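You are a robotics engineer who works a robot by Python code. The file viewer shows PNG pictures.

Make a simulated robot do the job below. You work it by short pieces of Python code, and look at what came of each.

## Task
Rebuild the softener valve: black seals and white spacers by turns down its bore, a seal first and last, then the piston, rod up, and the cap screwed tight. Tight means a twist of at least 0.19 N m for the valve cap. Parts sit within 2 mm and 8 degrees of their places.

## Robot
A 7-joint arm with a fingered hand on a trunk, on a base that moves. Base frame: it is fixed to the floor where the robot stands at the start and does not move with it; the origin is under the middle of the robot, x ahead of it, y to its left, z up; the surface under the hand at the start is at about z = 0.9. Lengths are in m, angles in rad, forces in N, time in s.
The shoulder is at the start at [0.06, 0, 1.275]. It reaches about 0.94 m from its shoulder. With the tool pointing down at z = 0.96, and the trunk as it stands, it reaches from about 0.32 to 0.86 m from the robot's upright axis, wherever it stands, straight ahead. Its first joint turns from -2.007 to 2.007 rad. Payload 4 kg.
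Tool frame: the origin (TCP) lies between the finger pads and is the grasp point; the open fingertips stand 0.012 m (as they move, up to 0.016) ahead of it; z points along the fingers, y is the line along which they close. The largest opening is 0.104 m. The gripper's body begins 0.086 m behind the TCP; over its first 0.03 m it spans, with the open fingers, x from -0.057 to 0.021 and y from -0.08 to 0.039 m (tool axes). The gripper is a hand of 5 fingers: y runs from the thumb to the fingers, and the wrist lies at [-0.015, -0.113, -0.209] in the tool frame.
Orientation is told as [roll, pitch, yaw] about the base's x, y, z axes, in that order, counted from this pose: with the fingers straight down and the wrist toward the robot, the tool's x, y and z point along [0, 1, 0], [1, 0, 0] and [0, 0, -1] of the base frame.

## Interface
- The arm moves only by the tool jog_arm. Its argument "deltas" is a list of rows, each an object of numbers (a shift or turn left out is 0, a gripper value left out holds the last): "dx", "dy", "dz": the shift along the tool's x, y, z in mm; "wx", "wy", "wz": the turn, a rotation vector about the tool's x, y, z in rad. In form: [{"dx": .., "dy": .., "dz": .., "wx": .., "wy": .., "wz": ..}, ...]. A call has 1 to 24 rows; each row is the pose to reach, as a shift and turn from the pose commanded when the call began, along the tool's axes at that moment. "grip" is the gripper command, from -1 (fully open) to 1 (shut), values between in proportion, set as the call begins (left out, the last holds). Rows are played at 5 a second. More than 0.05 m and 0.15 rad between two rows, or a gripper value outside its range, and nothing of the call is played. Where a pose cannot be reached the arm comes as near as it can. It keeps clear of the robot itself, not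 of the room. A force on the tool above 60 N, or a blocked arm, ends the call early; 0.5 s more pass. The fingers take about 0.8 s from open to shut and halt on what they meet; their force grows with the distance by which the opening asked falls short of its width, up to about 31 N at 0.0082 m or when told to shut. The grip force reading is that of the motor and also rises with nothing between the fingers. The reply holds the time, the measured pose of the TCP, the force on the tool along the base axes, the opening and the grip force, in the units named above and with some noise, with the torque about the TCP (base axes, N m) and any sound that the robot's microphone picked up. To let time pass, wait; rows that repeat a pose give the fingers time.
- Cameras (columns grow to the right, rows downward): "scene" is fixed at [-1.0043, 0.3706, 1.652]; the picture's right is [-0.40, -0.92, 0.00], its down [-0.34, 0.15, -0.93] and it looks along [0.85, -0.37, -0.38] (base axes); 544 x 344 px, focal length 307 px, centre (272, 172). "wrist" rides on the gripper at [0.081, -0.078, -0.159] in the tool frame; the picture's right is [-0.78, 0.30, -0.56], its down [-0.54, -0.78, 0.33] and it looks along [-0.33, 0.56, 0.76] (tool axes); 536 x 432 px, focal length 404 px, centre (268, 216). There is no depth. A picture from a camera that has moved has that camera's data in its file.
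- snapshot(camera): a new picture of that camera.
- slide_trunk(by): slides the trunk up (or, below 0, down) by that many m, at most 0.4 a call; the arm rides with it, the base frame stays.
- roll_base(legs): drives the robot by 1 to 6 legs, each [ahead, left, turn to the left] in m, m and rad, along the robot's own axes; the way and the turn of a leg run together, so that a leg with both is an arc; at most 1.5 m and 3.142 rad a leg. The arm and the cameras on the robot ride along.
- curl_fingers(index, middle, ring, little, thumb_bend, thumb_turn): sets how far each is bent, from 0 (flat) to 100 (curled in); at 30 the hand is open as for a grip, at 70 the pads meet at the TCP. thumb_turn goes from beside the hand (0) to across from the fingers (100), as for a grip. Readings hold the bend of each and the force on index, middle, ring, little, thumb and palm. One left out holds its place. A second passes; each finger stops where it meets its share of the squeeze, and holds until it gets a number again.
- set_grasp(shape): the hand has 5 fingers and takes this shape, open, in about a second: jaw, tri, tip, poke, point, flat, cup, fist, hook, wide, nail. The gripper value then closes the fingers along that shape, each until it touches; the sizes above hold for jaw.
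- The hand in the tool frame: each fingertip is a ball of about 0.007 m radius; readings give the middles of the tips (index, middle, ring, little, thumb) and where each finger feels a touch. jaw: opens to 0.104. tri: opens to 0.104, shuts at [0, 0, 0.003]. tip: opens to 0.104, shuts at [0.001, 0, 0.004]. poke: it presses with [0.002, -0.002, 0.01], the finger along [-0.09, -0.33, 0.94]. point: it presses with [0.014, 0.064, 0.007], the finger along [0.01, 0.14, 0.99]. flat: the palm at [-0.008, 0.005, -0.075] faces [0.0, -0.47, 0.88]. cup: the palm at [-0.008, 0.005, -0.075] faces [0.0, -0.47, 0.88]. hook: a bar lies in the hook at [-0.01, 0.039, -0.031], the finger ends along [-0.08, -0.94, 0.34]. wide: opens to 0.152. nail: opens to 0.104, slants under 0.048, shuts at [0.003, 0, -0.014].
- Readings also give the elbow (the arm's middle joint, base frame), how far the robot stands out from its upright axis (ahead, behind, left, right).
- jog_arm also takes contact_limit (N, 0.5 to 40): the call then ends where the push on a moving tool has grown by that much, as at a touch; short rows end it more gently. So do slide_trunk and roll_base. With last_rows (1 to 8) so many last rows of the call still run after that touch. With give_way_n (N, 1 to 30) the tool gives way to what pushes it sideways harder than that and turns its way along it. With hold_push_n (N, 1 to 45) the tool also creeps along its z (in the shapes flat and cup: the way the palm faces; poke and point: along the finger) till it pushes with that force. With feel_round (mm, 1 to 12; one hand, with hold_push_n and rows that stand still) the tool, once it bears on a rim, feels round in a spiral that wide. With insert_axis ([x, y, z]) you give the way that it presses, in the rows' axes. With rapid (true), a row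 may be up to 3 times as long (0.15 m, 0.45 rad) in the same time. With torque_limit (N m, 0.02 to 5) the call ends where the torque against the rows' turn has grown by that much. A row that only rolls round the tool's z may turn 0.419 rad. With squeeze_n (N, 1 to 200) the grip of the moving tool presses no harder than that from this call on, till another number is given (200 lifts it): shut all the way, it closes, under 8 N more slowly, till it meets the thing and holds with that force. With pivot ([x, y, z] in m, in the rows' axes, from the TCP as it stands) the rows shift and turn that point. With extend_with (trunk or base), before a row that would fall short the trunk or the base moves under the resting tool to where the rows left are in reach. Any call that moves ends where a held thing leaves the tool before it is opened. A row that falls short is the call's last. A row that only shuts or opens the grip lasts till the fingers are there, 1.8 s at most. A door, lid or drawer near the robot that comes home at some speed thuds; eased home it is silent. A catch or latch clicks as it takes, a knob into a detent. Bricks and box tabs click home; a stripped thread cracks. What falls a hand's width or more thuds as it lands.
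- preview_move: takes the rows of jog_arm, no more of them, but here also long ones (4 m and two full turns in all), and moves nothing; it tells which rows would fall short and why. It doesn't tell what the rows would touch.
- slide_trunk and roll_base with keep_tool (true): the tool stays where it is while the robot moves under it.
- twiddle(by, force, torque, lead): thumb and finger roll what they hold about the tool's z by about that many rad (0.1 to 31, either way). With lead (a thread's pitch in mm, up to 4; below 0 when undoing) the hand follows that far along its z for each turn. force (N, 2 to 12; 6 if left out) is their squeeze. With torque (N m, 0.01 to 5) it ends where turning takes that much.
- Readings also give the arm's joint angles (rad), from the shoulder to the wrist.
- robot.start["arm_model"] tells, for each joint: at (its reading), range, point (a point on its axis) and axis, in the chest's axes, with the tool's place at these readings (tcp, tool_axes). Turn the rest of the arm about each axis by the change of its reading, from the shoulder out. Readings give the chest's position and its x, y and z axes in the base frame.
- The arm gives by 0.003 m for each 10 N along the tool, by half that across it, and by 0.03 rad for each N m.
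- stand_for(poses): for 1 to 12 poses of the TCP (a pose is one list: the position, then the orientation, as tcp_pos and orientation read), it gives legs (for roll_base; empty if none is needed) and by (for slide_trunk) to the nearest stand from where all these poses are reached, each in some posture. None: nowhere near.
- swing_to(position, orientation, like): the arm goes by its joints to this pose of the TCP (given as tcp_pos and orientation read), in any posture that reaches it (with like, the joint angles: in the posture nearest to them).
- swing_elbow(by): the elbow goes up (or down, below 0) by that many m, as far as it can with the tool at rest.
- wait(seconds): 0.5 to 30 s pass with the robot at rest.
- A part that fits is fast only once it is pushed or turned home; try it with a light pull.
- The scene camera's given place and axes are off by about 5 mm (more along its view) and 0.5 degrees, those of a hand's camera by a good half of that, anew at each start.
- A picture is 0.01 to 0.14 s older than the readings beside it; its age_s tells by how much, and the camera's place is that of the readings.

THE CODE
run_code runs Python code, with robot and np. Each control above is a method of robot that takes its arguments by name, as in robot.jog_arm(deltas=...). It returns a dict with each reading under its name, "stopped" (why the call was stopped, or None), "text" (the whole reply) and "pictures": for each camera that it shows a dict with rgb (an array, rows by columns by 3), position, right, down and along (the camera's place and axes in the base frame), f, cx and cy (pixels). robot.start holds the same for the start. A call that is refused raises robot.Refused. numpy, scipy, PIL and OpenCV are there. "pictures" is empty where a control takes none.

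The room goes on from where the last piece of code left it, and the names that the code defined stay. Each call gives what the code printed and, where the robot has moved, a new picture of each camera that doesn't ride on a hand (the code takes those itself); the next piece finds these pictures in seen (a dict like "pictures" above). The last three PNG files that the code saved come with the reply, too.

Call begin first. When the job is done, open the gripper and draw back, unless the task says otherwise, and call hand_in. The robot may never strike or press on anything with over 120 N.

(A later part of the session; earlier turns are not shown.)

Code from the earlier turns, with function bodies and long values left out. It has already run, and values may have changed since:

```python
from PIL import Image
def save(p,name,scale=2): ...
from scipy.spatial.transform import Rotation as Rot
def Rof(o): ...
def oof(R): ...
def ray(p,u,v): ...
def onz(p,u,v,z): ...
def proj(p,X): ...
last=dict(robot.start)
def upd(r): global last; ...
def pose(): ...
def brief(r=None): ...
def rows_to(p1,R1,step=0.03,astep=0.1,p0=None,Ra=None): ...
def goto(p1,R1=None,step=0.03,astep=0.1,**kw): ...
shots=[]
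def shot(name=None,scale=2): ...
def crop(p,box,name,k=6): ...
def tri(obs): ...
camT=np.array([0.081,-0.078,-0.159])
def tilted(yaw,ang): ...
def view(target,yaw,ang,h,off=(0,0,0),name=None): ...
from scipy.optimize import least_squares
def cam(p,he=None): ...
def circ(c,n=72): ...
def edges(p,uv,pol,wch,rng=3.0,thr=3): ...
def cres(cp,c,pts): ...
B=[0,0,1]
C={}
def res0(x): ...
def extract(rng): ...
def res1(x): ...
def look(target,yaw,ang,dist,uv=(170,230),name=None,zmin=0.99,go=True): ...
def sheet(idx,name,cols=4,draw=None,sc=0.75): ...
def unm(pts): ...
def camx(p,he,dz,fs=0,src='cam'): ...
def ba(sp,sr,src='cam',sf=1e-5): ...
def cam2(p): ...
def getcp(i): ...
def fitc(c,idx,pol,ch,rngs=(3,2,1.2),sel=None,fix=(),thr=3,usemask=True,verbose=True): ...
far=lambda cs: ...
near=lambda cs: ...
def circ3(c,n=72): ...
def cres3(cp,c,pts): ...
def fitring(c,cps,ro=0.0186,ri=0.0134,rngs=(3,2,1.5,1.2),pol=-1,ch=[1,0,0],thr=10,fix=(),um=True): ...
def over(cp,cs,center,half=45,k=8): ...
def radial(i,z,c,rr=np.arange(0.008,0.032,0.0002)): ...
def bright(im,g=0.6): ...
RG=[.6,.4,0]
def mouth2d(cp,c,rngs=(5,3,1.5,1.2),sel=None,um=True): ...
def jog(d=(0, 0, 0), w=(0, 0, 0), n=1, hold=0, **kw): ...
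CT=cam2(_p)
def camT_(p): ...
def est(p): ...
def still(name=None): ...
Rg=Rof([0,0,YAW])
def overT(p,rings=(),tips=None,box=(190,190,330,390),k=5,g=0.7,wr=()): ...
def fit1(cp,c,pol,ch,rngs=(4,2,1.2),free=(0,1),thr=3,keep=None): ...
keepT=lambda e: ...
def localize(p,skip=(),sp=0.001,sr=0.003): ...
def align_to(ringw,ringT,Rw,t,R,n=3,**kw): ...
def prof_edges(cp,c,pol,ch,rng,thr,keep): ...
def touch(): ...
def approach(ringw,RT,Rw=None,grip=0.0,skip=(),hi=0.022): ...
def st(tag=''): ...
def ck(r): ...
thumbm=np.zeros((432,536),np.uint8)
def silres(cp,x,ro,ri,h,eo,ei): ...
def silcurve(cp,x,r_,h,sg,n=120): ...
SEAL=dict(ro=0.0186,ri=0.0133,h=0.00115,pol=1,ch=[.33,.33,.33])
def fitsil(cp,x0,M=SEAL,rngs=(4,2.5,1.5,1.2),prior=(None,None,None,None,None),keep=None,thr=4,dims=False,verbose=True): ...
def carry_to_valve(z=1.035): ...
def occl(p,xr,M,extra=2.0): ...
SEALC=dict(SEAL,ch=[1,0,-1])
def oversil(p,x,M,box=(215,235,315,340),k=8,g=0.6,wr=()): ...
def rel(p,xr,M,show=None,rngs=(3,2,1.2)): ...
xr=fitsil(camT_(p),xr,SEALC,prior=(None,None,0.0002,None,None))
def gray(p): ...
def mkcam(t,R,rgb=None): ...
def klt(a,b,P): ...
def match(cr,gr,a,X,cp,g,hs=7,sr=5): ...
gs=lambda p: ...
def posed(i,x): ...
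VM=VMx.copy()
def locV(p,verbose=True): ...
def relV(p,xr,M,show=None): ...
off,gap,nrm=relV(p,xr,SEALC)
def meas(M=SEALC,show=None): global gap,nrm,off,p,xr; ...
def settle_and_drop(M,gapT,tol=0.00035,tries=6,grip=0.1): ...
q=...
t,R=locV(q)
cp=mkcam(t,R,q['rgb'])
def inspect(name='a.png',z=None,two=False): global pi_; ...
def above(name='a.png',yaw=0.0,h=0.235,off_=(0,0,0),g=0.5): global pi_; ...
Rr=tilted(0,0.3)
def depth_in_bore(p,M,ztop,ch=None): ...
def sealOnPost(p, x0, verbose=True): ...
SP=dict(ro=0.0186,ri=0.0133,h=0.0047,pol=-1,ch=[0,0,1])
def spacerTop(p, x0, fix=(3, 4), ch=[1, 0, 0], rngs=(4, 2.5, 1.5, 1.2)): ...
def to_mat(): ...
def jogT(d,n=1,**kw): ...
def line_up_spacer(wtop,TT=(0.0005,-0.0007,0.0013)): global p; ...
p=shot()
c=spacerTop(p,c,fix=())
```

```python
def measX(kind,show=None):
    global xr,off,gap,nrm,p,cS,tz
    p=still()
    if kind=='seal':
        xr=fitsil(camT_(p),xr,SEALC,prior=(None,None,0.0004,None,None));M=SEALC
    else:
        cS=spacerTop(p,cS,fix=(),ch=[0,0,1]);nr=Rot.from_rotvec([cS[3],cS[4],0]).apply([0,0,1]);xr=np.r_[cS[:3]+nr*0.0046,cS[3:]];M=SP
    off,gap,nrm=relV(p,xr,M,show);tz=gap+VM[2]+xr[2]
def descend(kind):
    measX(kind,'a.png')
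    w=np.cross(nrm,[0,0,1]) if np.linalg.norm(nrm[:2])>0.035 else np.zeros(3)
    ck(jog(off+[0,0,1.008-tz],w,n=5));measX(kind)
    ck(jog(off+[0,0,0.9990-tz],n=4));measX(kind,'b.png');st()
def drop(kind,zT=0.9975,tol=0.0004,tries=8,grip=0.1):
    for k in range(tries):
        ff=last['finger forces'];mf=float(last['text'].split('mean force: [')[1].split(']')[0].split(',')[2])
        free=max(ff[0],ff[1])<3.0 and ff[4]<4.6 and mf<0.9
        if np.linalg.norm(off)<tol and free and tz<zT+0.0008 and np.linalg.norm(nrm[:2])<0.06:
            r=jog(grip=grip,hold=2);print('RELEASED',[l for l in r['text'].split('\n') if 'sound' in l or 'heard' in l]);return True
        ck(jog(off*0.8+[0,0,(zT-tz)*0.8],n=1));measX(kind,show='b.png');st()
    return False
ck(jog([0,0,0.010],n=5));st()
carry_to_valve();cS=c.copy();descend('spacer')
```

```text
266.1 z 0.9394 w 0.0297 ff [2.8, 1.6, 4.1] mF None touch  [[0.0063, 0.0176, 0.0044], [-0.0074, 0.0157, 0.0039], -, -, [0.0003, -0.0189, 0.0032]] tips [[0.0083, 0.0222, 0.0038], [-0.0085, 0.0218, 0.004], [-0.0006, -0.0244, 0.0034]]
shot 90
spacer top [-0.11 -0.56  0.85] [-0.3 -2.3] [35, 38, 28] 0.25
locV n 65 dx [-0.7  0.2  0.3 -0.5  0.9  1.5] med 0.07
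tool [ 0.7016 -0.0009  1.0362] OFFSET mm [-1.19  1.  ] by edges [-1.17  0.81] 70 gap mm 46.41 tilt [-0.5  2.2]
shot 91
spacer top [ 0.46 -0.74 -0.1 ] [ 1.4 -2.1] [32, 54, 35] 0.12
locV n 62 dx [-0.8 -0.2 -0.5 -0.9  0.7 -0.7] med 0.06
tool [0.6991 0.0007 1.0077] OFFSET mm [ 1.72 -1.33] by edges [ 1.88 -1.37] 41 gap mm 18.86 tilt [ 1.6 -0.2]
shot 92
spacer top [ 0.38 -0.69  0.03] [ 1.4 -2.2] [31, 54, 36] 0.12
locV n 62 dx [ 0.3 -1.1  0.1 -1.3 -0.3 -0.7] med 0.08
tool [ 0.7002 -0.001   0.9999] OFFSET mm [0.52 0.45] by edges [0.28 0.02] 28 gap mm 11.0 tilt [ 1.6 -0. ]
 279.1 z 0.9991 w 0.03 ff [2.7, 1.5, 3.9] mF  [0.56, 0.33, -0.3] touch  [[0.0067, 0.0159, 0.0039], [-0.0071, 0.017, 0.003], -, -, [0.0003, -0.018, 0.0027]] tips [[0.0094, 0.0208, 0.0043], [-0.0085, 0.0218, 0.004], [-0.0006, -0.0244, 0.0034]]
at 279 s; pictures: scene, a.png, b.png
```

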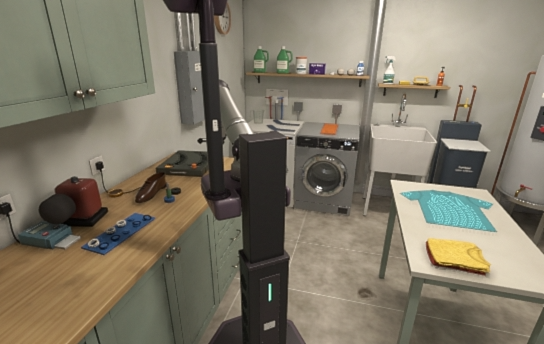

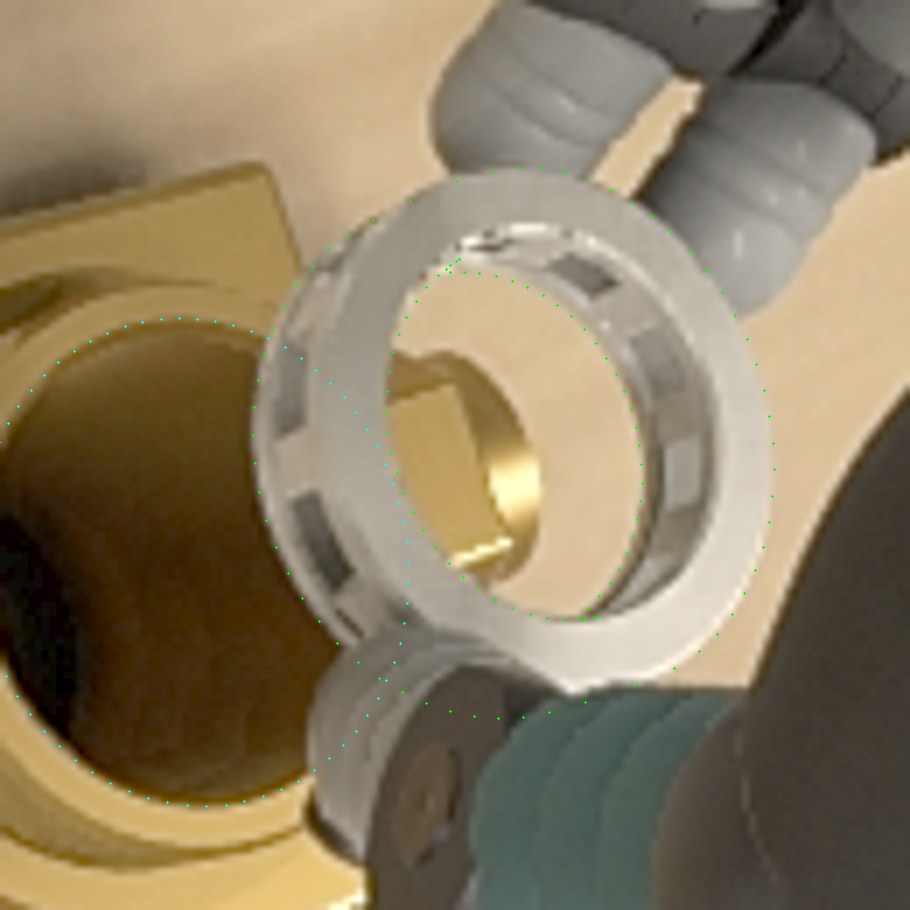

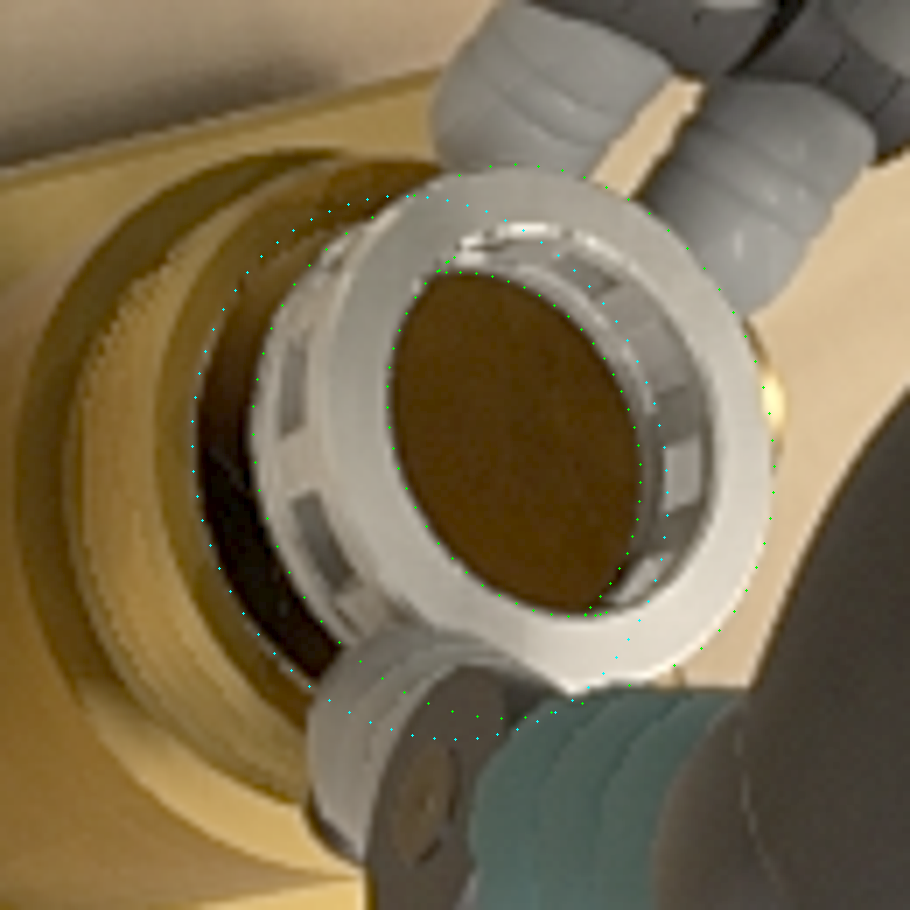

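```python
def gam(p,g):
    q=dict(p);q['rgb']=(255*(p['rgb']/255.)**g);return q
for g in(1.0,1.5,2.2):
    print('gamma',g)
    for i in(89,90,91,92):
        ch=[1,0,0] if i==89 else [0,0,1]
        print(i,end=' ');spacerTop(gam(shots[i],g),cS,fix=(),ch=ch)
        print(i,end=' ');fitsil(camT_(gam(shots[i],g)),xr,dict(SP,ch=ch),thr=8)
for i in(90,91,92):
    fitsil(camT_(shots[i]),np.r_[xr[:2],0.0056,xr[3:]],dict(SP,ch=[-1,0,1]),thr=8,dims=True,prior=(None,None,1e-5,None,None))
    fitsil(camT_(shots[i]),np.r_[xr[:2],0.0056,xr[3:]],dict(SP,ch=[-1,0,1]),thr=8)
```

```text
gamma 1.0
89 spacer top [-0.32 -0.16  1.03] [ 0.9 -1.7] [40, 58, 32] 0.18
89 ring [-0.71  0.24  6.39] tilt deg [-0.  -1.2] n 76 107 med 0.18 
90 spacer top [-0.1  -0.56  0.85] [-0.3 -2.2] [35, 38, 28] 0.25
90 ring [-0.61 -0.1   6.21] tilt deg [ 0.1 -2.9] n 64 38 med 0.2 
91 spacer top [ 0.49 -0.77 -0.15] [ 1.4 -2. ] [32, 54, 35] 0.13
91 ring [ 0.09 -0.53  5.09] tilt deg [ 0.9 -1.8] n 71 86 med 0.12 
92 spacer top [ 0.33 -0.62  0.15] [ 1.3 -2.2] [32, 54, 36] 0.14
92 ring [-0.04 -0.41  5.23] tilt deg [ 0.6 -2.3] n 69 98 med 0.12 
gamma 1.5
89 spacer top [-0.46 -0.04  1.34] [ 0.6 -1.8] [40, 58, 27] 0.2
89 ring [-0.98  0.48  6.92] tilt deg [-0.2 -1.6] n 70 93 med 0.21 
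90 spacer top [-0.22 -0.52  1.05] [-0.5 -2.3] [34, 38, 29] 0.23
90 ring [-0.88  0.15  6.71] tilt deg [-0.2 -3.2] n 63 39 med 0.16 
91 spacer top [ 0.16 -0.46  0.57] [ 1.  -2.5] [33, 55, 35] 0.12
91 ring [-0.26 -0.09  5.92] tilt deg [ 0.2 -2. ] n 69 76 med 0.13 
92 spacer top [ 0.04 -0.36  0.78] [ 1.  -2.6] [33, 54, 35] 0.12
92 ring [-0.55  0.23  6.46] tilt deg [-0.3 -2.2] n 66 77 med 0.2 
gamma 2.2
89 spacer top [-0.71  0.22  1.91] [ 0.3 -2. ] [39, 57, 16] 0.13
89 ring [-2.02  1.6   8.98] tilt deg [-0.9 -2.5] n 62 58 med 0.2 
90 spacer top [-0.45 -0.33  1.47] [-1.2 -1.8] [32, 36, 20] 0.22
90 ring [-1.09  0.36  7.13] tilt deg [-0.4 -3.4] n 57 33 med 0.14 
91 spacer top [-0.08 -0.24  1.08] [ 0.7 -2.7] [30, 50, 27] 0.13
91 ring [-0.55  0.24  6.54] tilt deg [-0.3 -2.3] n 64 66 med 0.12 
92 spacer top [-0.18 -0.17  1.26] [ 0.7 -2.8] [30, 51, 19] 0.16
92 ring [-0.75  0.52  7.01] tilt deg [-0.6 -2.2] n 55 67 med 0.21 
ring [-0.32 -0.13  5.6 ] tilt deg [ 1.  -2.2] n 37 105 med 0.11 [0.0185 0.0135 0.0046]
ring [-0.06 -0.47  4.97] tilt deg [ 0.1 -2.8] n 35 106 med 0.12 
ring [-0.32 -0.19  5.6 ] tilt deg [-0.6 -3.9] n 20 34 med 0.12 [0.0187 0.0128 0.004 ]
ring [ 0.71 -1.33  4.9 ] tilt deg [-4.  -5.8] n 20 34 med 0.15 
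ring [-0.21 -0.93  5.6 ] tilt deg [-12.   -5.7] n 17 1 med 0.06 [0.0197 0.0117 0.0006]
ring [ 0.15 -0.61  5.25] tilt deg [ 0.5 -2.5] n 15 1 med 0.08
at 279 s; pictures: none, as the robot has not moved
```

```python
zPrior=0.0055
def measX(kind,show=None):
    global xr,off,gap,nrm,p,cS,tz
    p=still()
    if kind=='seal':
        xr=fitsil(camT_(p),xr,SEALC,prior=(None,None,0.0004,None,None));M=SEALC
    else:
        xr=fitsil(camT_(p),np.r_[xr[:2],zPrior,xr[3:]],SP,thr=8,prior=(None,None,0.00008,None,None));M=SP
    off,gap,nrm=relV(p,xr,M,show);tz=gap+VM[2]+xr[2]
measX('spacer')
ok=drop('spacer')
if ok:
    above('c.png');depth_in_bore(pi_,SP,0.927)
```

```text
shot 93
ring [-0.16 -0.3   5.48] tilt deg [ 0.5 -2.3] n 72 98 med 0.13 
locV n 62 dx [ 0.3 -1.   0.2 -1.6 -0.2 -0.7] med 0.09
tool [ 0.7002 -0.001   1.    ] OFFSET mm [0.05 0.75] by edges [-0.18  0.34] 28 gap mm 10.19 tilt [0.8 0.1]
shot 94
ring [-0.17 -0.29  5.48] tilt deg [ 0.5 -2.4] n 69 98 med 0.12 
locV n 62 dx [-0.4 -1.   0.2 -0.9 -1.1 -1.3] med 0.09
tool [ 0.7002 -0.0009  0.9972] OFFSET mm [0.08 0.66] by edges [0.39 0.7 ] 31 gap mm 7.38 tilt [0.8 0.1]
 280.7 z 0.9971 w 0.03 ff [2.7, 1.6, 4.0] mF  [-0.15, -0.25, -0.12] touch  [[0.0057, 0.018, 0.0034], [-0.0071, 0.0163, 0.004], -, -, [-0.0001, -0.018, 0.0026]] tips [[0.0094, 0.0208, 0.0043], [-0.0085, 0.0218, 0.004], [-0.0006, -0.0244, 0.0034]]
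shot 95
ring [-0.15 -0.28  5.48] tilt deg [ 0.5 -2.3] n 68 99 med 0.13 
locV n 62 dx [ 0.1 -0.1  0.3 -1.6 -0.6 -0.1] med 0.07
tool [0.7006 0.0004 0.9975] OFFSET mm [-0.31 -0.66] by edges [-0.23 -0.78] 30 gap mm 7.72 tilt [0.7 0.1]
 281.7 z 0.9962 w 0.03 ff [2.7, 1.4, 4.0] mF  [-0.23, -0.43, 0.14] touch  [[0.0059, 0.0169, 0.0038], [-0.007, 0.0166, 0.0039], -, -, [0.0001, -0.018, 0.0032]] tips [[0.0094, 0.0208, 0.0043], [-0.0085, 0.0218, 0.004], [-0.0006, -0.0244, 0.0034]]
shot 96
ring [-0.17 -0.29  5.48] tilt deg [ 0.5 -2.4] n 68 98 med 0.12 
locV n 63 dx [-0.  -0.2  0.5 -1.5 -0.5 -0.3] med 0.07
tool [ 0.7001 -0.0003  0.9978] OFFSET mm [0.14 0.11] by edges [0.32 0.04] 29 gap mm 8.0 tilt [0.8 0.1]
 282.7 z 0.9968 w 0.03 ff [2.7, 1.3, 4.0] mF  [-0.45, 0.13, 0.13] touch  [[0.0057, 0.0166, 0.0044], [-0.0075, 0.0172, 0.0029], -, -, [0.0003, -0.0178, 0.0025]] tips [[0.0094, 0.0208, 0.0043], [-0.0085, 0.0218, 0.004], [-0.0006, -0.0244, 0.0034]]
RELEASED []
t 287.1 pos [0.7326, -0.0552, 1.0361] ori [0.149, 0.254, 0.022] F [-0.2, 0.6, 0.4] M [0.0, 0.0, 0.01] w 0.0457 gf 0.1 ff [0.0, 0.1, 0.0, 0.0, 0.0, 0.0] stop None
shot 97
mouth r 0.02 ring mid depth mm 52.6 xy [-0.2 -0.2] tilt [ 2.1 -3.1]
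at 287 s; pictures: scene, b.png, c.png
```

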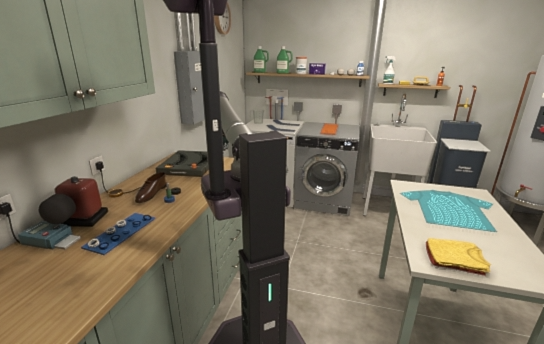

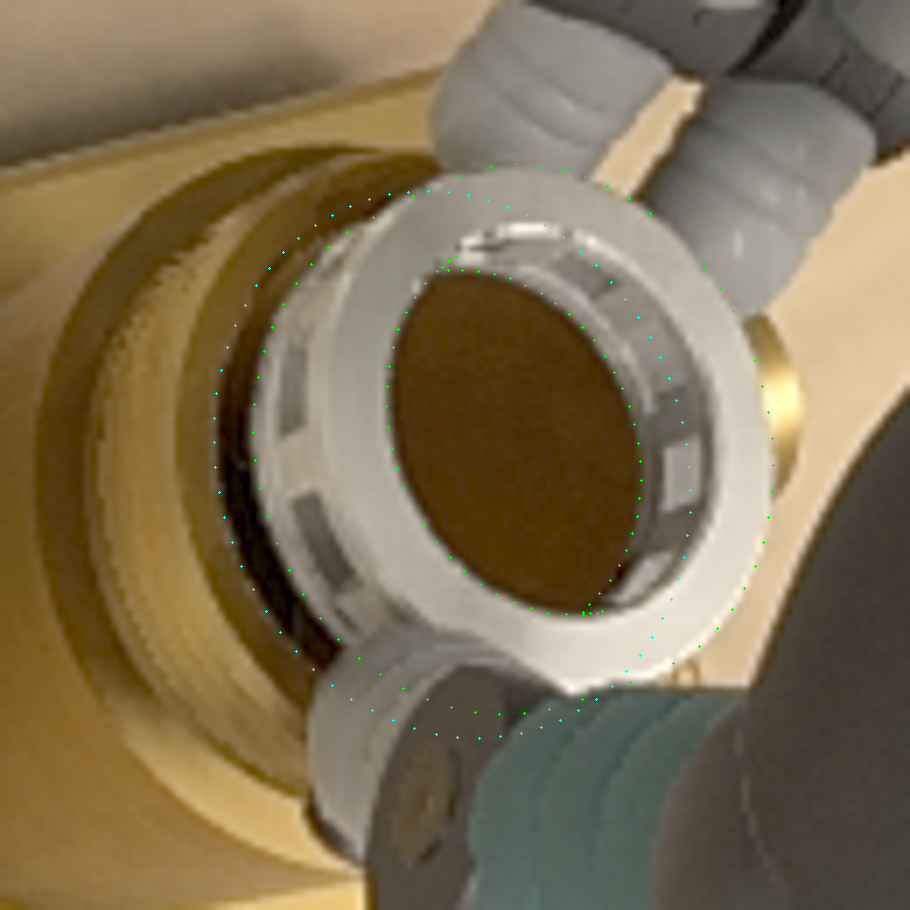

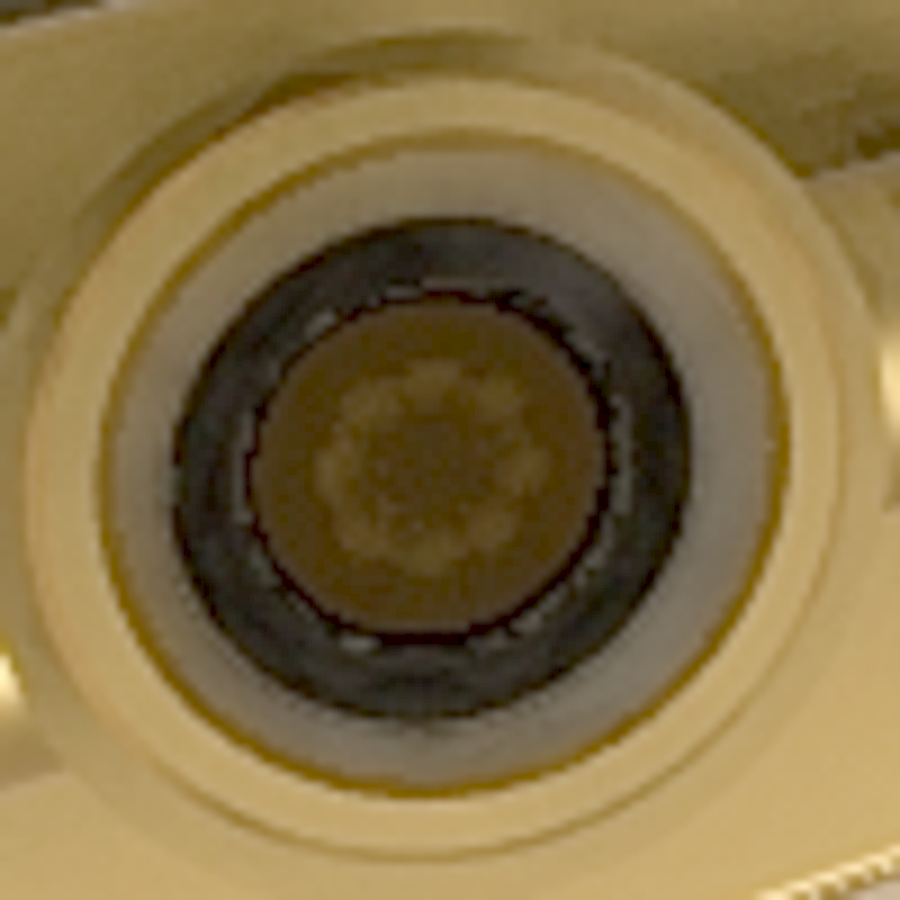

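```python
def line_up_seal(wmid,TT=(0.0003,-0.0006,0.0056),Rw=None):
    global p
    Rw=Rg if Rw is None else Rw
    TT=np.array(TT);tg=np.array(wmid)-Rw@TT
    goto(tg+[0,0,0.05],Rw,grip=0.0);goto(tg+[0,0,0.018],Rw,step=0.015)
    p=still();t,R=est(p);pr=R.T@(wmid-t);pg,x=sealOnPost(p,pr);print('pred',(pr*1000).round(1),oof(R))
    def onray(x,z): return CT['position']+(x-CT['position'])*(z-CT['position'][2])/(x[2]-CT['position'][2])
    z=(pr[2]+pg[2]+0.0018-0.0004)/2;d=onray(x[:3],z)-TT;d[2]=z+0.0004-TT[2]
    ck(jog(R@d,Rot.from_matrix(Rw@R.T).as_rotvec(),n=4,contact_limit=5))
    for k in range(7):
        p=still();t,R=est(p);pr=R.T@(wmid-t);pg,x=sealOnPost(p,TT);print('pred',(pr*1000).round(1),oof(R))
        z=0.65*(pg[2]+0.0018)+0.2*(pr[2]+.0004)+0.15*(x[2]+.0009);d=onray(x[:3],z-0.0005)-TT;d[2]=z-TT[2];print('err',(d*1000).round(2))
        if np.abs(d[:2]).max()<0.0007 and abs(d[2])<0.0004:return True
        ck(jogT(d*0.8,contact_limit=5))
    return False
def grip_seal():
    global xr,p
    jog(grip=1,squeeze_n=3,hold=2);st('closed');q0=shot()
    ck(jog([0,0,0.008],n=5));st('lift');q1=shot()
    ck(jog([0,0,0.025],n=5));p=still();st('up');xr=fitsil(camT_(p),[0.0005,-0.0005,0.005,0,0],dict(SEAL,ch=B))
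    Image.fromarray(np.hstack([overT(q,box=(215,225,315,345),k=5) for q in (q0,q1)]+[oversil(p,xr,SEAL,box=(215,225,315,345),k=5,g=.7)])).save('a.png')
to_mat()
if line_up_seal(np.r_[C['s4'][:2],0.918]): grip_seal()
```

```text
shot 98
peg-> [-0.9 -3.2 23. ] 0.1 seal [-0.7 -3.3 21.8] 68 0.12
pred [-0.8 -2.7 23. ] [0.0024 0.0005 0.7996]
shot 99
peg-> [0.2 0.2 7. ] 0.11 seal [0.3 0.3 6. ] 80 0.12
pred [1.6 1.6 5.7] [-0.006  -0.0006  0.7992]
err [-0.1   1.07  1.18]
shot 100
peg-> [ 0.  -0.8  5. ] 0.11 seal [ 0.1 -0.7  4. ] 70 0.13
pred [ 1.2 -0.9  3.9] [-0.006  -0.0029  0.8013]
err [-0.33  0.09 -0.78]
shot 101
peg-> [ 0.5 -0.7  5.7] 0.11 seal [ 0.7 -0.6  4.8] 81 0.12
pred [ 3.1 -1.4  4.3] [-0.0073 -0.0018  0.7995]
err [ 0.31  0.1  -0.1 ]
closed 303.9 z 0.9222 w 0.0271 ff [2.3, 2.3, 4.4] mF  [0.21, -0.05, -0.05] touch  [[0.0069, 0.016, 0.0037], [-0.0058, 0.015, 0.0044], -, -, [0.0003, -0.0195, 0.0034]] tips [[0.0089, 0.0201, 0.0043], [-0.0082, 0.0189, 0.0045], [0.0005, -0.0264, 0.0029]]
shot 102
lift 305.1 z 0.9315 w 0.0266 ff [2.4, 2.2, 4.5] mF None touch  [[0.0075, 0.0159, 0.0046], [-0.0062, 0.0138, 0.0038], -, -, [0.0001, -0.0206, 0.0028]] tips [[0.0096, 0.02, 0.0041], [-0.008, 0.0187, 0.0053], [0.0005, -0.0264, 0.0029]]
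shot 103
shot 104
up 307.0 z 0.9565 w 0.0266 ff [2.4, 2.2, 4.5] mF  [-0.2, 0.03, 0.31] touch  [[0.0072, 0.0168, 0.004], [-0.0061, 0.0142, 0.0043], -, -, [-0.0005, -0.0198, 0.0029]] tips [[0.0096, 0.02, 0.0041], [-0.008, 0.0187, 0.0053], [0.0005, -0.0264, 0.0029]]
ring [ 0.97 -1.45  4.66] tilt deg [-0.2  1.4] n 90 120 med 0.12
at 307 s; pictures: scene, a.png
```

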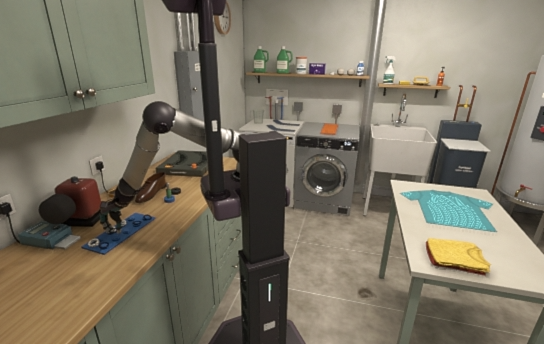

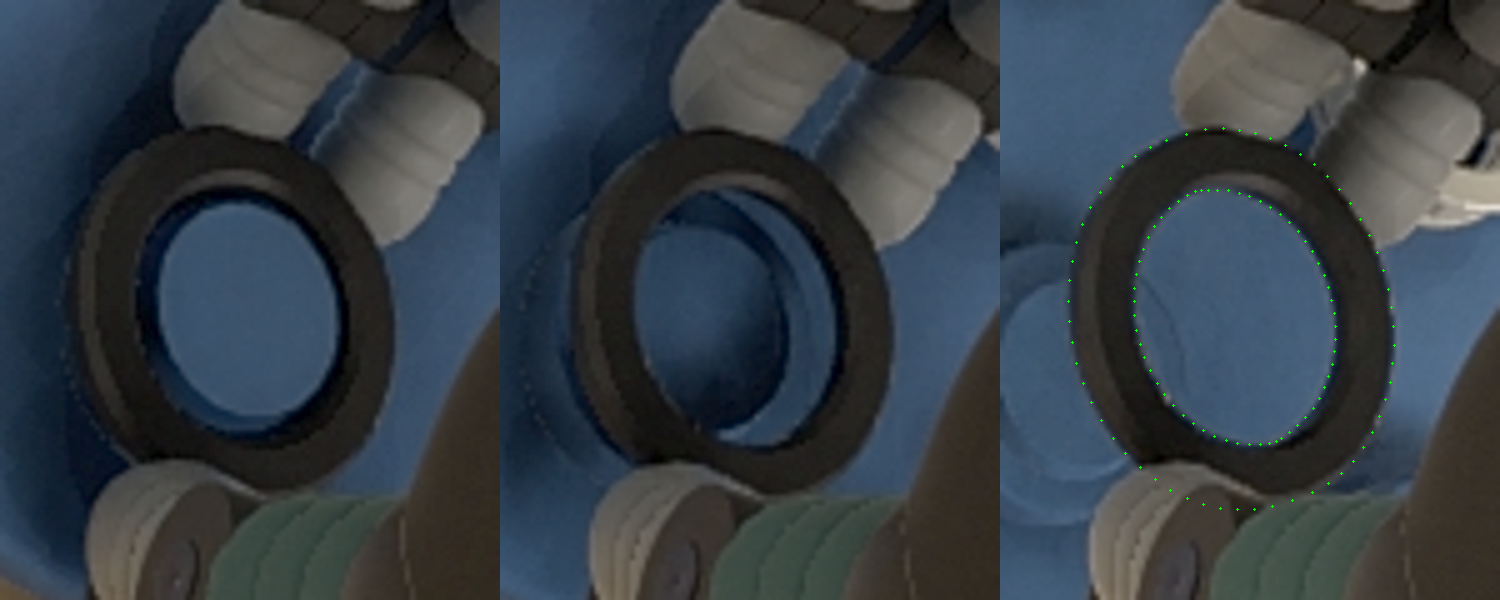

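```python
def descend(kind):
    global ffb
    measX(kind,'a.png')
    w=np.cross(nrm,[0,0,1]) if np.linalg.norm(nrm[:2])>0.04 else np.zeros(3)
    ck(jog(off+[0,0,1.008-tz],w,n=5));measX(kind)
    ck(jog(off+[0,0,0.9995-tz],n=4));measX(kind,'b.png');st();ffb=np.array(last['finger forces'])
def drop(kind,zT=0.9977,tol=0.0004,tries=10,grip=0.1):
    for k in range(tries):
        ff=np.array(last['finger forces']);mf=float(last['text'].split('mean force: [')[1].split(']')[0].split(',')[2])
        free=(ff-ffb).max()<0.9 and mf<0.9 and tz>0.9968
        if np.linalg.norm(off)<tol and free and tz<zT+0.0008 and np.linalg.norm(nrm[:2])<0.06:
            r=jog(grip=grip,hold=2);print('RELEASED',[l for l in r['text'].split('\n') if 'sound' in l or 'heard' in l]);return True
        ck(jog(off*0.7+[0,0,(zT-tz)*0.8],n=1));measX(kind,show='b.png');st()
    return False
def bore_size(p):
    cp=cam2(p);c,e,m=mouth2d(cp,VM,um=False,rngs=(3,1.5,1.2));cp=dict(cp);cp['position']=VM[:3]+(cp['position']-c[:3])*VM[3]/c[3];return cp
carry_to_valve();descend('seal')
ok=drop('seal')
if ok:
    above('c.png');depth_in_bore(pi_,dict(SEAL,ch=[.5,.5,0]),0.934)
```

```text
shot 105
ring [ 1.46 -1.82  3.86] tilt deg [-0.4  2.1] n 72 120 med 0.19 
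locV n 64 dx [-0.1  0.1  0.5  0.8 -0.6 -0.3] med 0.05
tool [0.7    0.0004 1.0345] OFFSET mm [ 1.78 -2.02] by edges [ 1.75 -2.04] 84 gap mm 46.34 tilt [-0.6 -2. ]
shot 106
ring [ 1.32 -1.64  4.23] tilt deg [-0.1  2.2] n 74 120 med 0.12 
locV n 64 dx [-0.2 -0.1  1.1 -0.9 -1.1  0.7] med 0.05
tool [ 0.7017 -0.0015  1.0085] OFFSET mm [-0.15  0.03] by edges [-0.18  0.09] 75 gap mm 19.94 tilt [-0.2 -2.1]
shot 107
ring [ 1.26 -1.55  4.37] tilt deg [0.2 2.3] n 62 120 med 0.11 
locV n 61 dx [ 0.2 -0.9  0.1 -0.3 -1.   1.3] med 0.06
tool [ 0.7011 -0.0023  0.9989] OFFSET mm [0.35 0.89] by edges [0.36 0.99] 37 gap mm 10.22 tilt [ 0.1 -2.3]
 321.8 z 0.9984 w 0.0271 ff [2.3, 2.2, 4.2] mF  [-0.27, -0.07, 0.15] touch  [[0.0065, 0.0167, 0.0032], [-0.0054, 0.0138, 0.0044], -, -, [0.0001, -0.0201, 0.0035]] tips [[0.0096, 0.02, 0.0041], [-0.0076, 0.0194, 0.0043], [-0.0001, -0.026, 0.0021]]
shot 108
ring [ 1.21 -1.53  4.45] tilt deg [0.2 2.3] n 62 117 med 0.11 
locV n 62 dx [-0.3 -0.4 -0.3  0.1 -1.6  0.6] med 0.06
tool [ 0.7017 -0.0013  0.9976] OFFSET mm [-0.24 -0.02] by edges [-0.11  0.05] 35 gap mm 8.83 tilt [ 0.  -2.2]
 322.9 z 0.9987 w 0.0271 ff [2.3, 2.2, 4.2] mF  [0.11, -0.23, -0.17] touch  [[0.0069, 0.0166, 0.0041], [-0.0064, 0.0134, 0.0047], -, -, [0.0, -0.0204, 0.0032]] tips [[0.0096, 0.02, 0.0041], [-0.0076, 0.0194, 0.0043], [-0.0001, -0.026, 0.0021]]
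RELEASED []
t 327.8 pos [0.7326, -0.0542, 1.0327] ori [0.158, 0.259, 0.022] F [-0.6, -0.4, 0.5] M [-0.02, 0.01, 0.02] w 0.0472 gf 0.0 ff [0.1, 0.1, 0.0, 0.0, 0.0, 0.0] stop None
shot 109
mouth r 0.01991 ring mid depth mm 47.9 xy [-0.8 -0.1] tilt [ -5.7 -12.1]
at 328 s; pictures: scene, a.png, b.png, c.png
```

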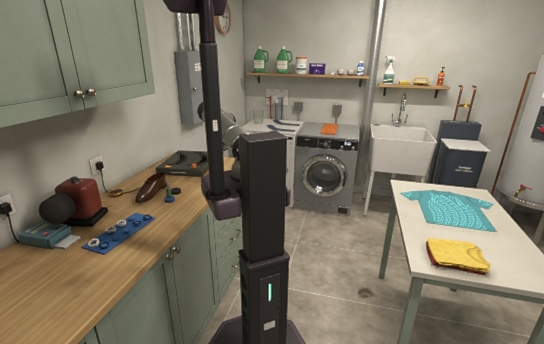

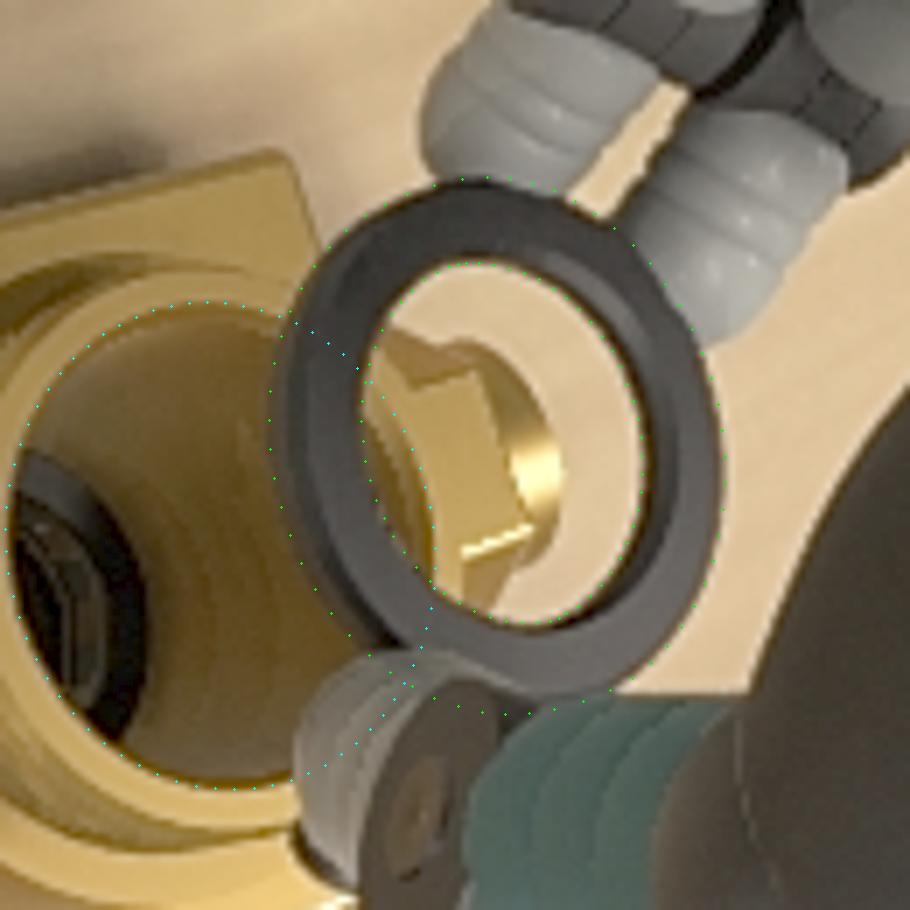

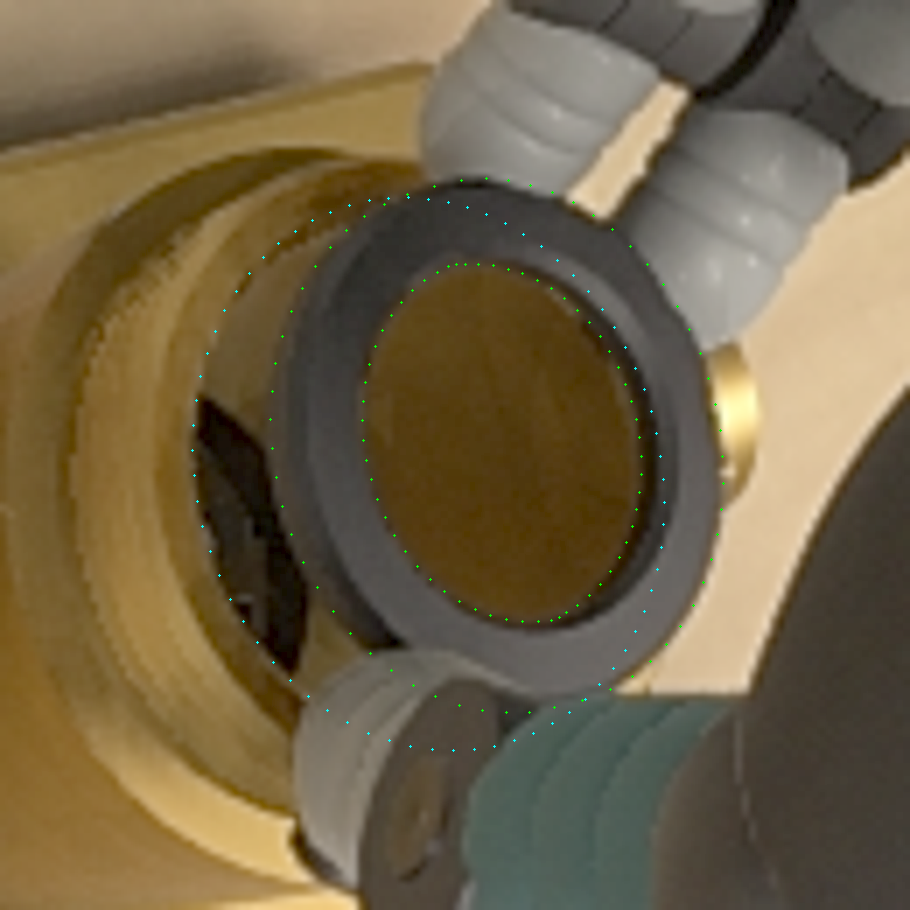

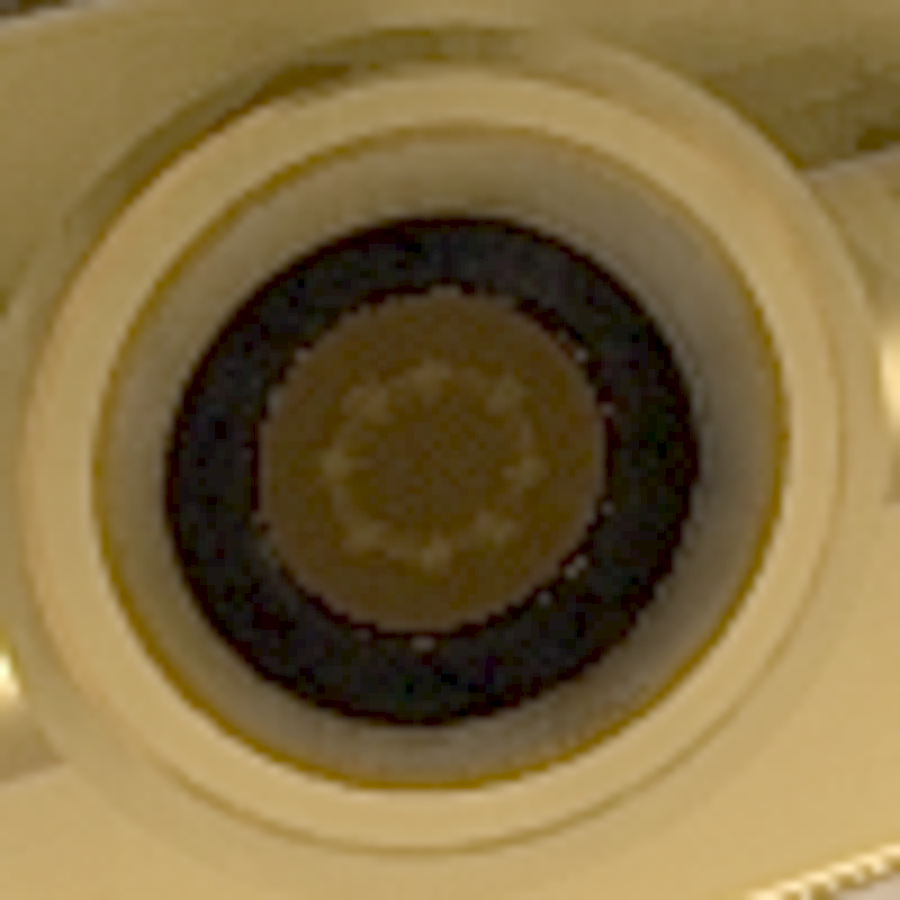

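```python
print(last['joint angles'],last['elbow'])
def grip_spacer(c):
    global xr,zPrior,p
    jog(grip=1,squeeze_n=3,hold=2);st('closed');q0=shot();c2=spacerTop(q0,c,fix=())
    ck(jog([0,0,0.010],n=5));ck(jog([0,0,0.02],n=4));p=still();st('up');c3=spacerTop(p,c2,fix=())
    zPrior=(c[2]+c2[2]+c3[2])/3+0.0045;nr=Rot.from_rotvec([c3[3],c3[4],0]).apply([0,0,1]);xr=np.r_[c3[:3]+nr*.0046,c3[3:]];print('zPrior',zPrior)
    return p
to_mat()
c=line_up_spacer(C['w2'][:3],TT=(0.0003,-0.0005,0.0014));print(last['joint angles'],last['elbow'])
grip_spacer(c)
Image.fromarray(oversil(p,xr,SP,box=(215,225,315,345),k=7,g=.8)).save('a.png')
```

```text
[-0.206, 1.3, -0.922, 0.951, 1.323, 1.011, -0.667] [0.3897, 0.0695, 1.3752]
shot 110
spacer top [-3.65 -1.26 26.11] [0. 0.] [47, 36, 42] 0.13
pred [ 0.1 -2.5 25.5] [-0.0024 -0.0064  0.801 ]
shot 111
spacer top [ 0.16 -1.58  1.89] [0. 0.] [42, 57, 34] 0.12
pred [ 3.4 -1.7  2.7] [ 0.004  -0.0019  0.8015]
shot 112
spacer top [ 0.78 -0.31  1.33] [0. 0.] [46, 56, 31] 0.12
pred [ 4.2 -0.9  1.7] [ 0.0043 -0.002   0.8015]
[-1.546, 1.176, -0.602, 1.644, 2.358, 0.255, -1.67] [0.0704, 0.3251, 1.4132]
closed 342.4 z 0.9284 w 0.0323 ff [1.2, 1.5, 2.6] mF  [0.06, 0.05, 0.14] touch  [[0.0073, 0.018, 0.0036], [-0.0056, 0.0168, 0.0037], -, -, [0.0008, -0.0184, 0.0029]] tips [[0.0093, 0.0231, 0.0046], [-0.0081, 0.0219, 0.004], [0.0001, -0.0237, 0.0036]]
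shot 113
spacer top [0.92 0.7  1.75] [ 1.5 -1.3] [44, 54, 34] 0.17
shot 114
up 345.3 z 0.9578 w 0.0323 ff [1.0, 1.5, 2.6] mF  [-0.25, 0.1, -0.23] touch  [[0.008, 0.0171, 0.005], [-0.0058, 0.0171, 0.0033], -, -, [0.0006, -0.0175, 0.0036]] tips [[0.0093, 0.0231, 0.0046], [-0.0081, 0.0219, 0.004], [0.0001, -0.0237, 0.0036]]
spacer top [1.18 0.42 1.39] [ 1.8 -1.6] [42, 56, 36] 0.14
zPrior 0.005989474608471372
at 345 s; pictures: scene, a.png
```

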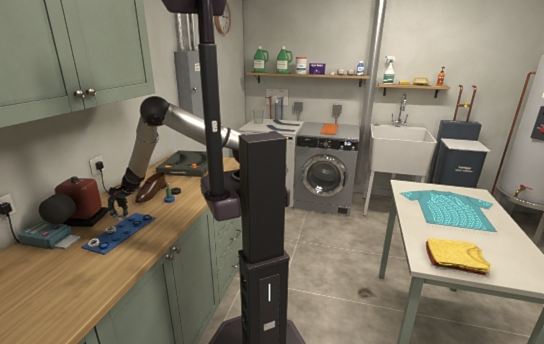

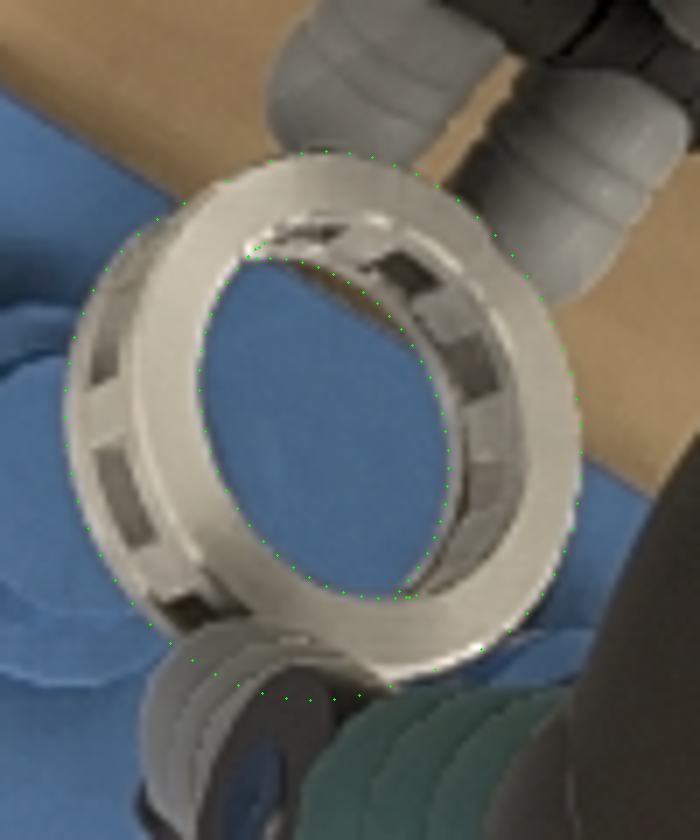

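```python
def outer_depth(p,ro,zg):
    cp=bore_size(p);c,n,m=fit1(cp,[VM[0],VM[1],zg,ro],*( (1,[1,0,-1]) ),free=(0,1,2),rngs=(2.5,1.5,1.2));print('top ring: depth mm',((VM[2]-c[2])*1000).round(1),'xy',((c[:2]-VM[:2])*1000).round(1),n,m)
for i,ro,zg in((85,.0185,.921),(97,.0186,.932),(109,.0185,.935)):outer_depth(shots[i],ro,zg)
carry_to_valve();descend('spacer')
ok=drop('spacer')
if ok:
    above('c.png',g=0.6);outer_depth(pi_,0.0186,0.946)
    goto([0.60,0.05,1.08],Rof([0,0,0.2]));upd(robot.swing_elbow(by=0.3));print(last['joint angles'],last['elbow'])
```

```text
top ring: depth mm 61.2 xy [-0.4 -0. ] 120 0.1
top ring: depth mm 55.1 xy [ 0.1 -0.2] 120 0.1
top ring: depth mm 49.0 xy [-0.6 -0.1] 120 0.1
shot 115
ring [1.22 0.34 6.  ] tilt deg [ 2.4 -2. ] n 73 29 med 0.18 
locV n 65 dx [ 0.   0.1 -0.3 -1.2  0.9  1.1] med 0.07
tool [ 0.7004 -0.0022  1.0377] OFFSET mm [-0.78  0.79] by edges [-0.73  0.68] 71 gap mm 47.34 tilt [2.2 1.9]
shot 116
ring [1.31 0.4  5.94] tilt deg [ 1.7 -1.2] n 73 81 med 0.15 
locV n 61 dx [-0.8 -0.1  0.3 -0.8  0.4  0.6] med 0.07
tool [ 0.6992 -0.002   1.0065] OFFSET mm [0.09 0.29] by edges [0.01 0.35] 62 gap mm 16.35 tilt [-0.7 -0.7]
shot 117
ring [1.27 0.39 5.96] tilt deg [ 1.8 -1.4] n 77 101 med 0.13 
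locV n 61 dx [-0.6  0.7  0.3 -1.2  1.2  0.7] med 0.09
tool [ 0.6995 -0.0023  0.9993] OFFSET mm [-0.15  0.64] by edges [-0.12  0.7 ] 39 gap mm 9.06 tilt [-0.6 -0.4]
 358.6 z 0.9993 w 0.0321 ff [1.1, 1.5, 2.5] mF  [-0.01, -0.23, -0.39] touch  [[0.008, 0.0177, 0.0042], [-0.0063, 0.0166, 0.0036], -, -, [0.0008, -0.018, 0.0027]] tips [[0.0093, 0.0231, 0.0046], [-0.0081, 0.0219, 0.004], [0.0001, -0.0237, 0.0036]]
shot 118
ring [1.25 0.41 5.98] tilt deg [ 1.8 -1.5] n 76 102 med 0.12 
locV n 59 dx [-0.5 -0.2 -0.2 -1.1  0.4  1.3] med 0.09
tool [ 0.6993 -0.0018  0.9974] OFFSET mm [-0.01  0.15] by edges [0.   0.13] 35 gap mm 7.19 tilt [-0.6 -0.4]
 359.6 z 0.9975 w 0.0321 ff [1.1, 1.6, 2.5] mF  [0.13, -0.01, -0.09] touch  [[0.008, 0.018, 0.0036], [-0.0057, 0.0173, 0.0043], -, -, [0.0006, -0.018, 0.0019]] tips [[0.0093, 0.0231, 0.0046], [-0.0081, 0.0219, 0.004], [0.0001, -0.0237, 0.0036]]
RELEASED []
t 364.3 pos [0.7328, -0.0544, 1.0367] ori [0.153, 0.261, 0.018] F [-0.4, -0.5, 0.2] M [-0.02, 0.01, 0.02] w 0.0468 gf 0.2 ff [0.0, 0.0, 0.1, 0.0, 0.1, 0.1] stop None
shot 119
top ring: depth mm 38.8 xy [ 0.4 -0.2] 120 0.1
[-0.358, 0.686, -0.428, 1.82, 1.55, 0.325, -1.525] [0.2663, 0.0758, 1.5508]
at 367 s; pictures: scene, a.png, b.png, c.png
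```

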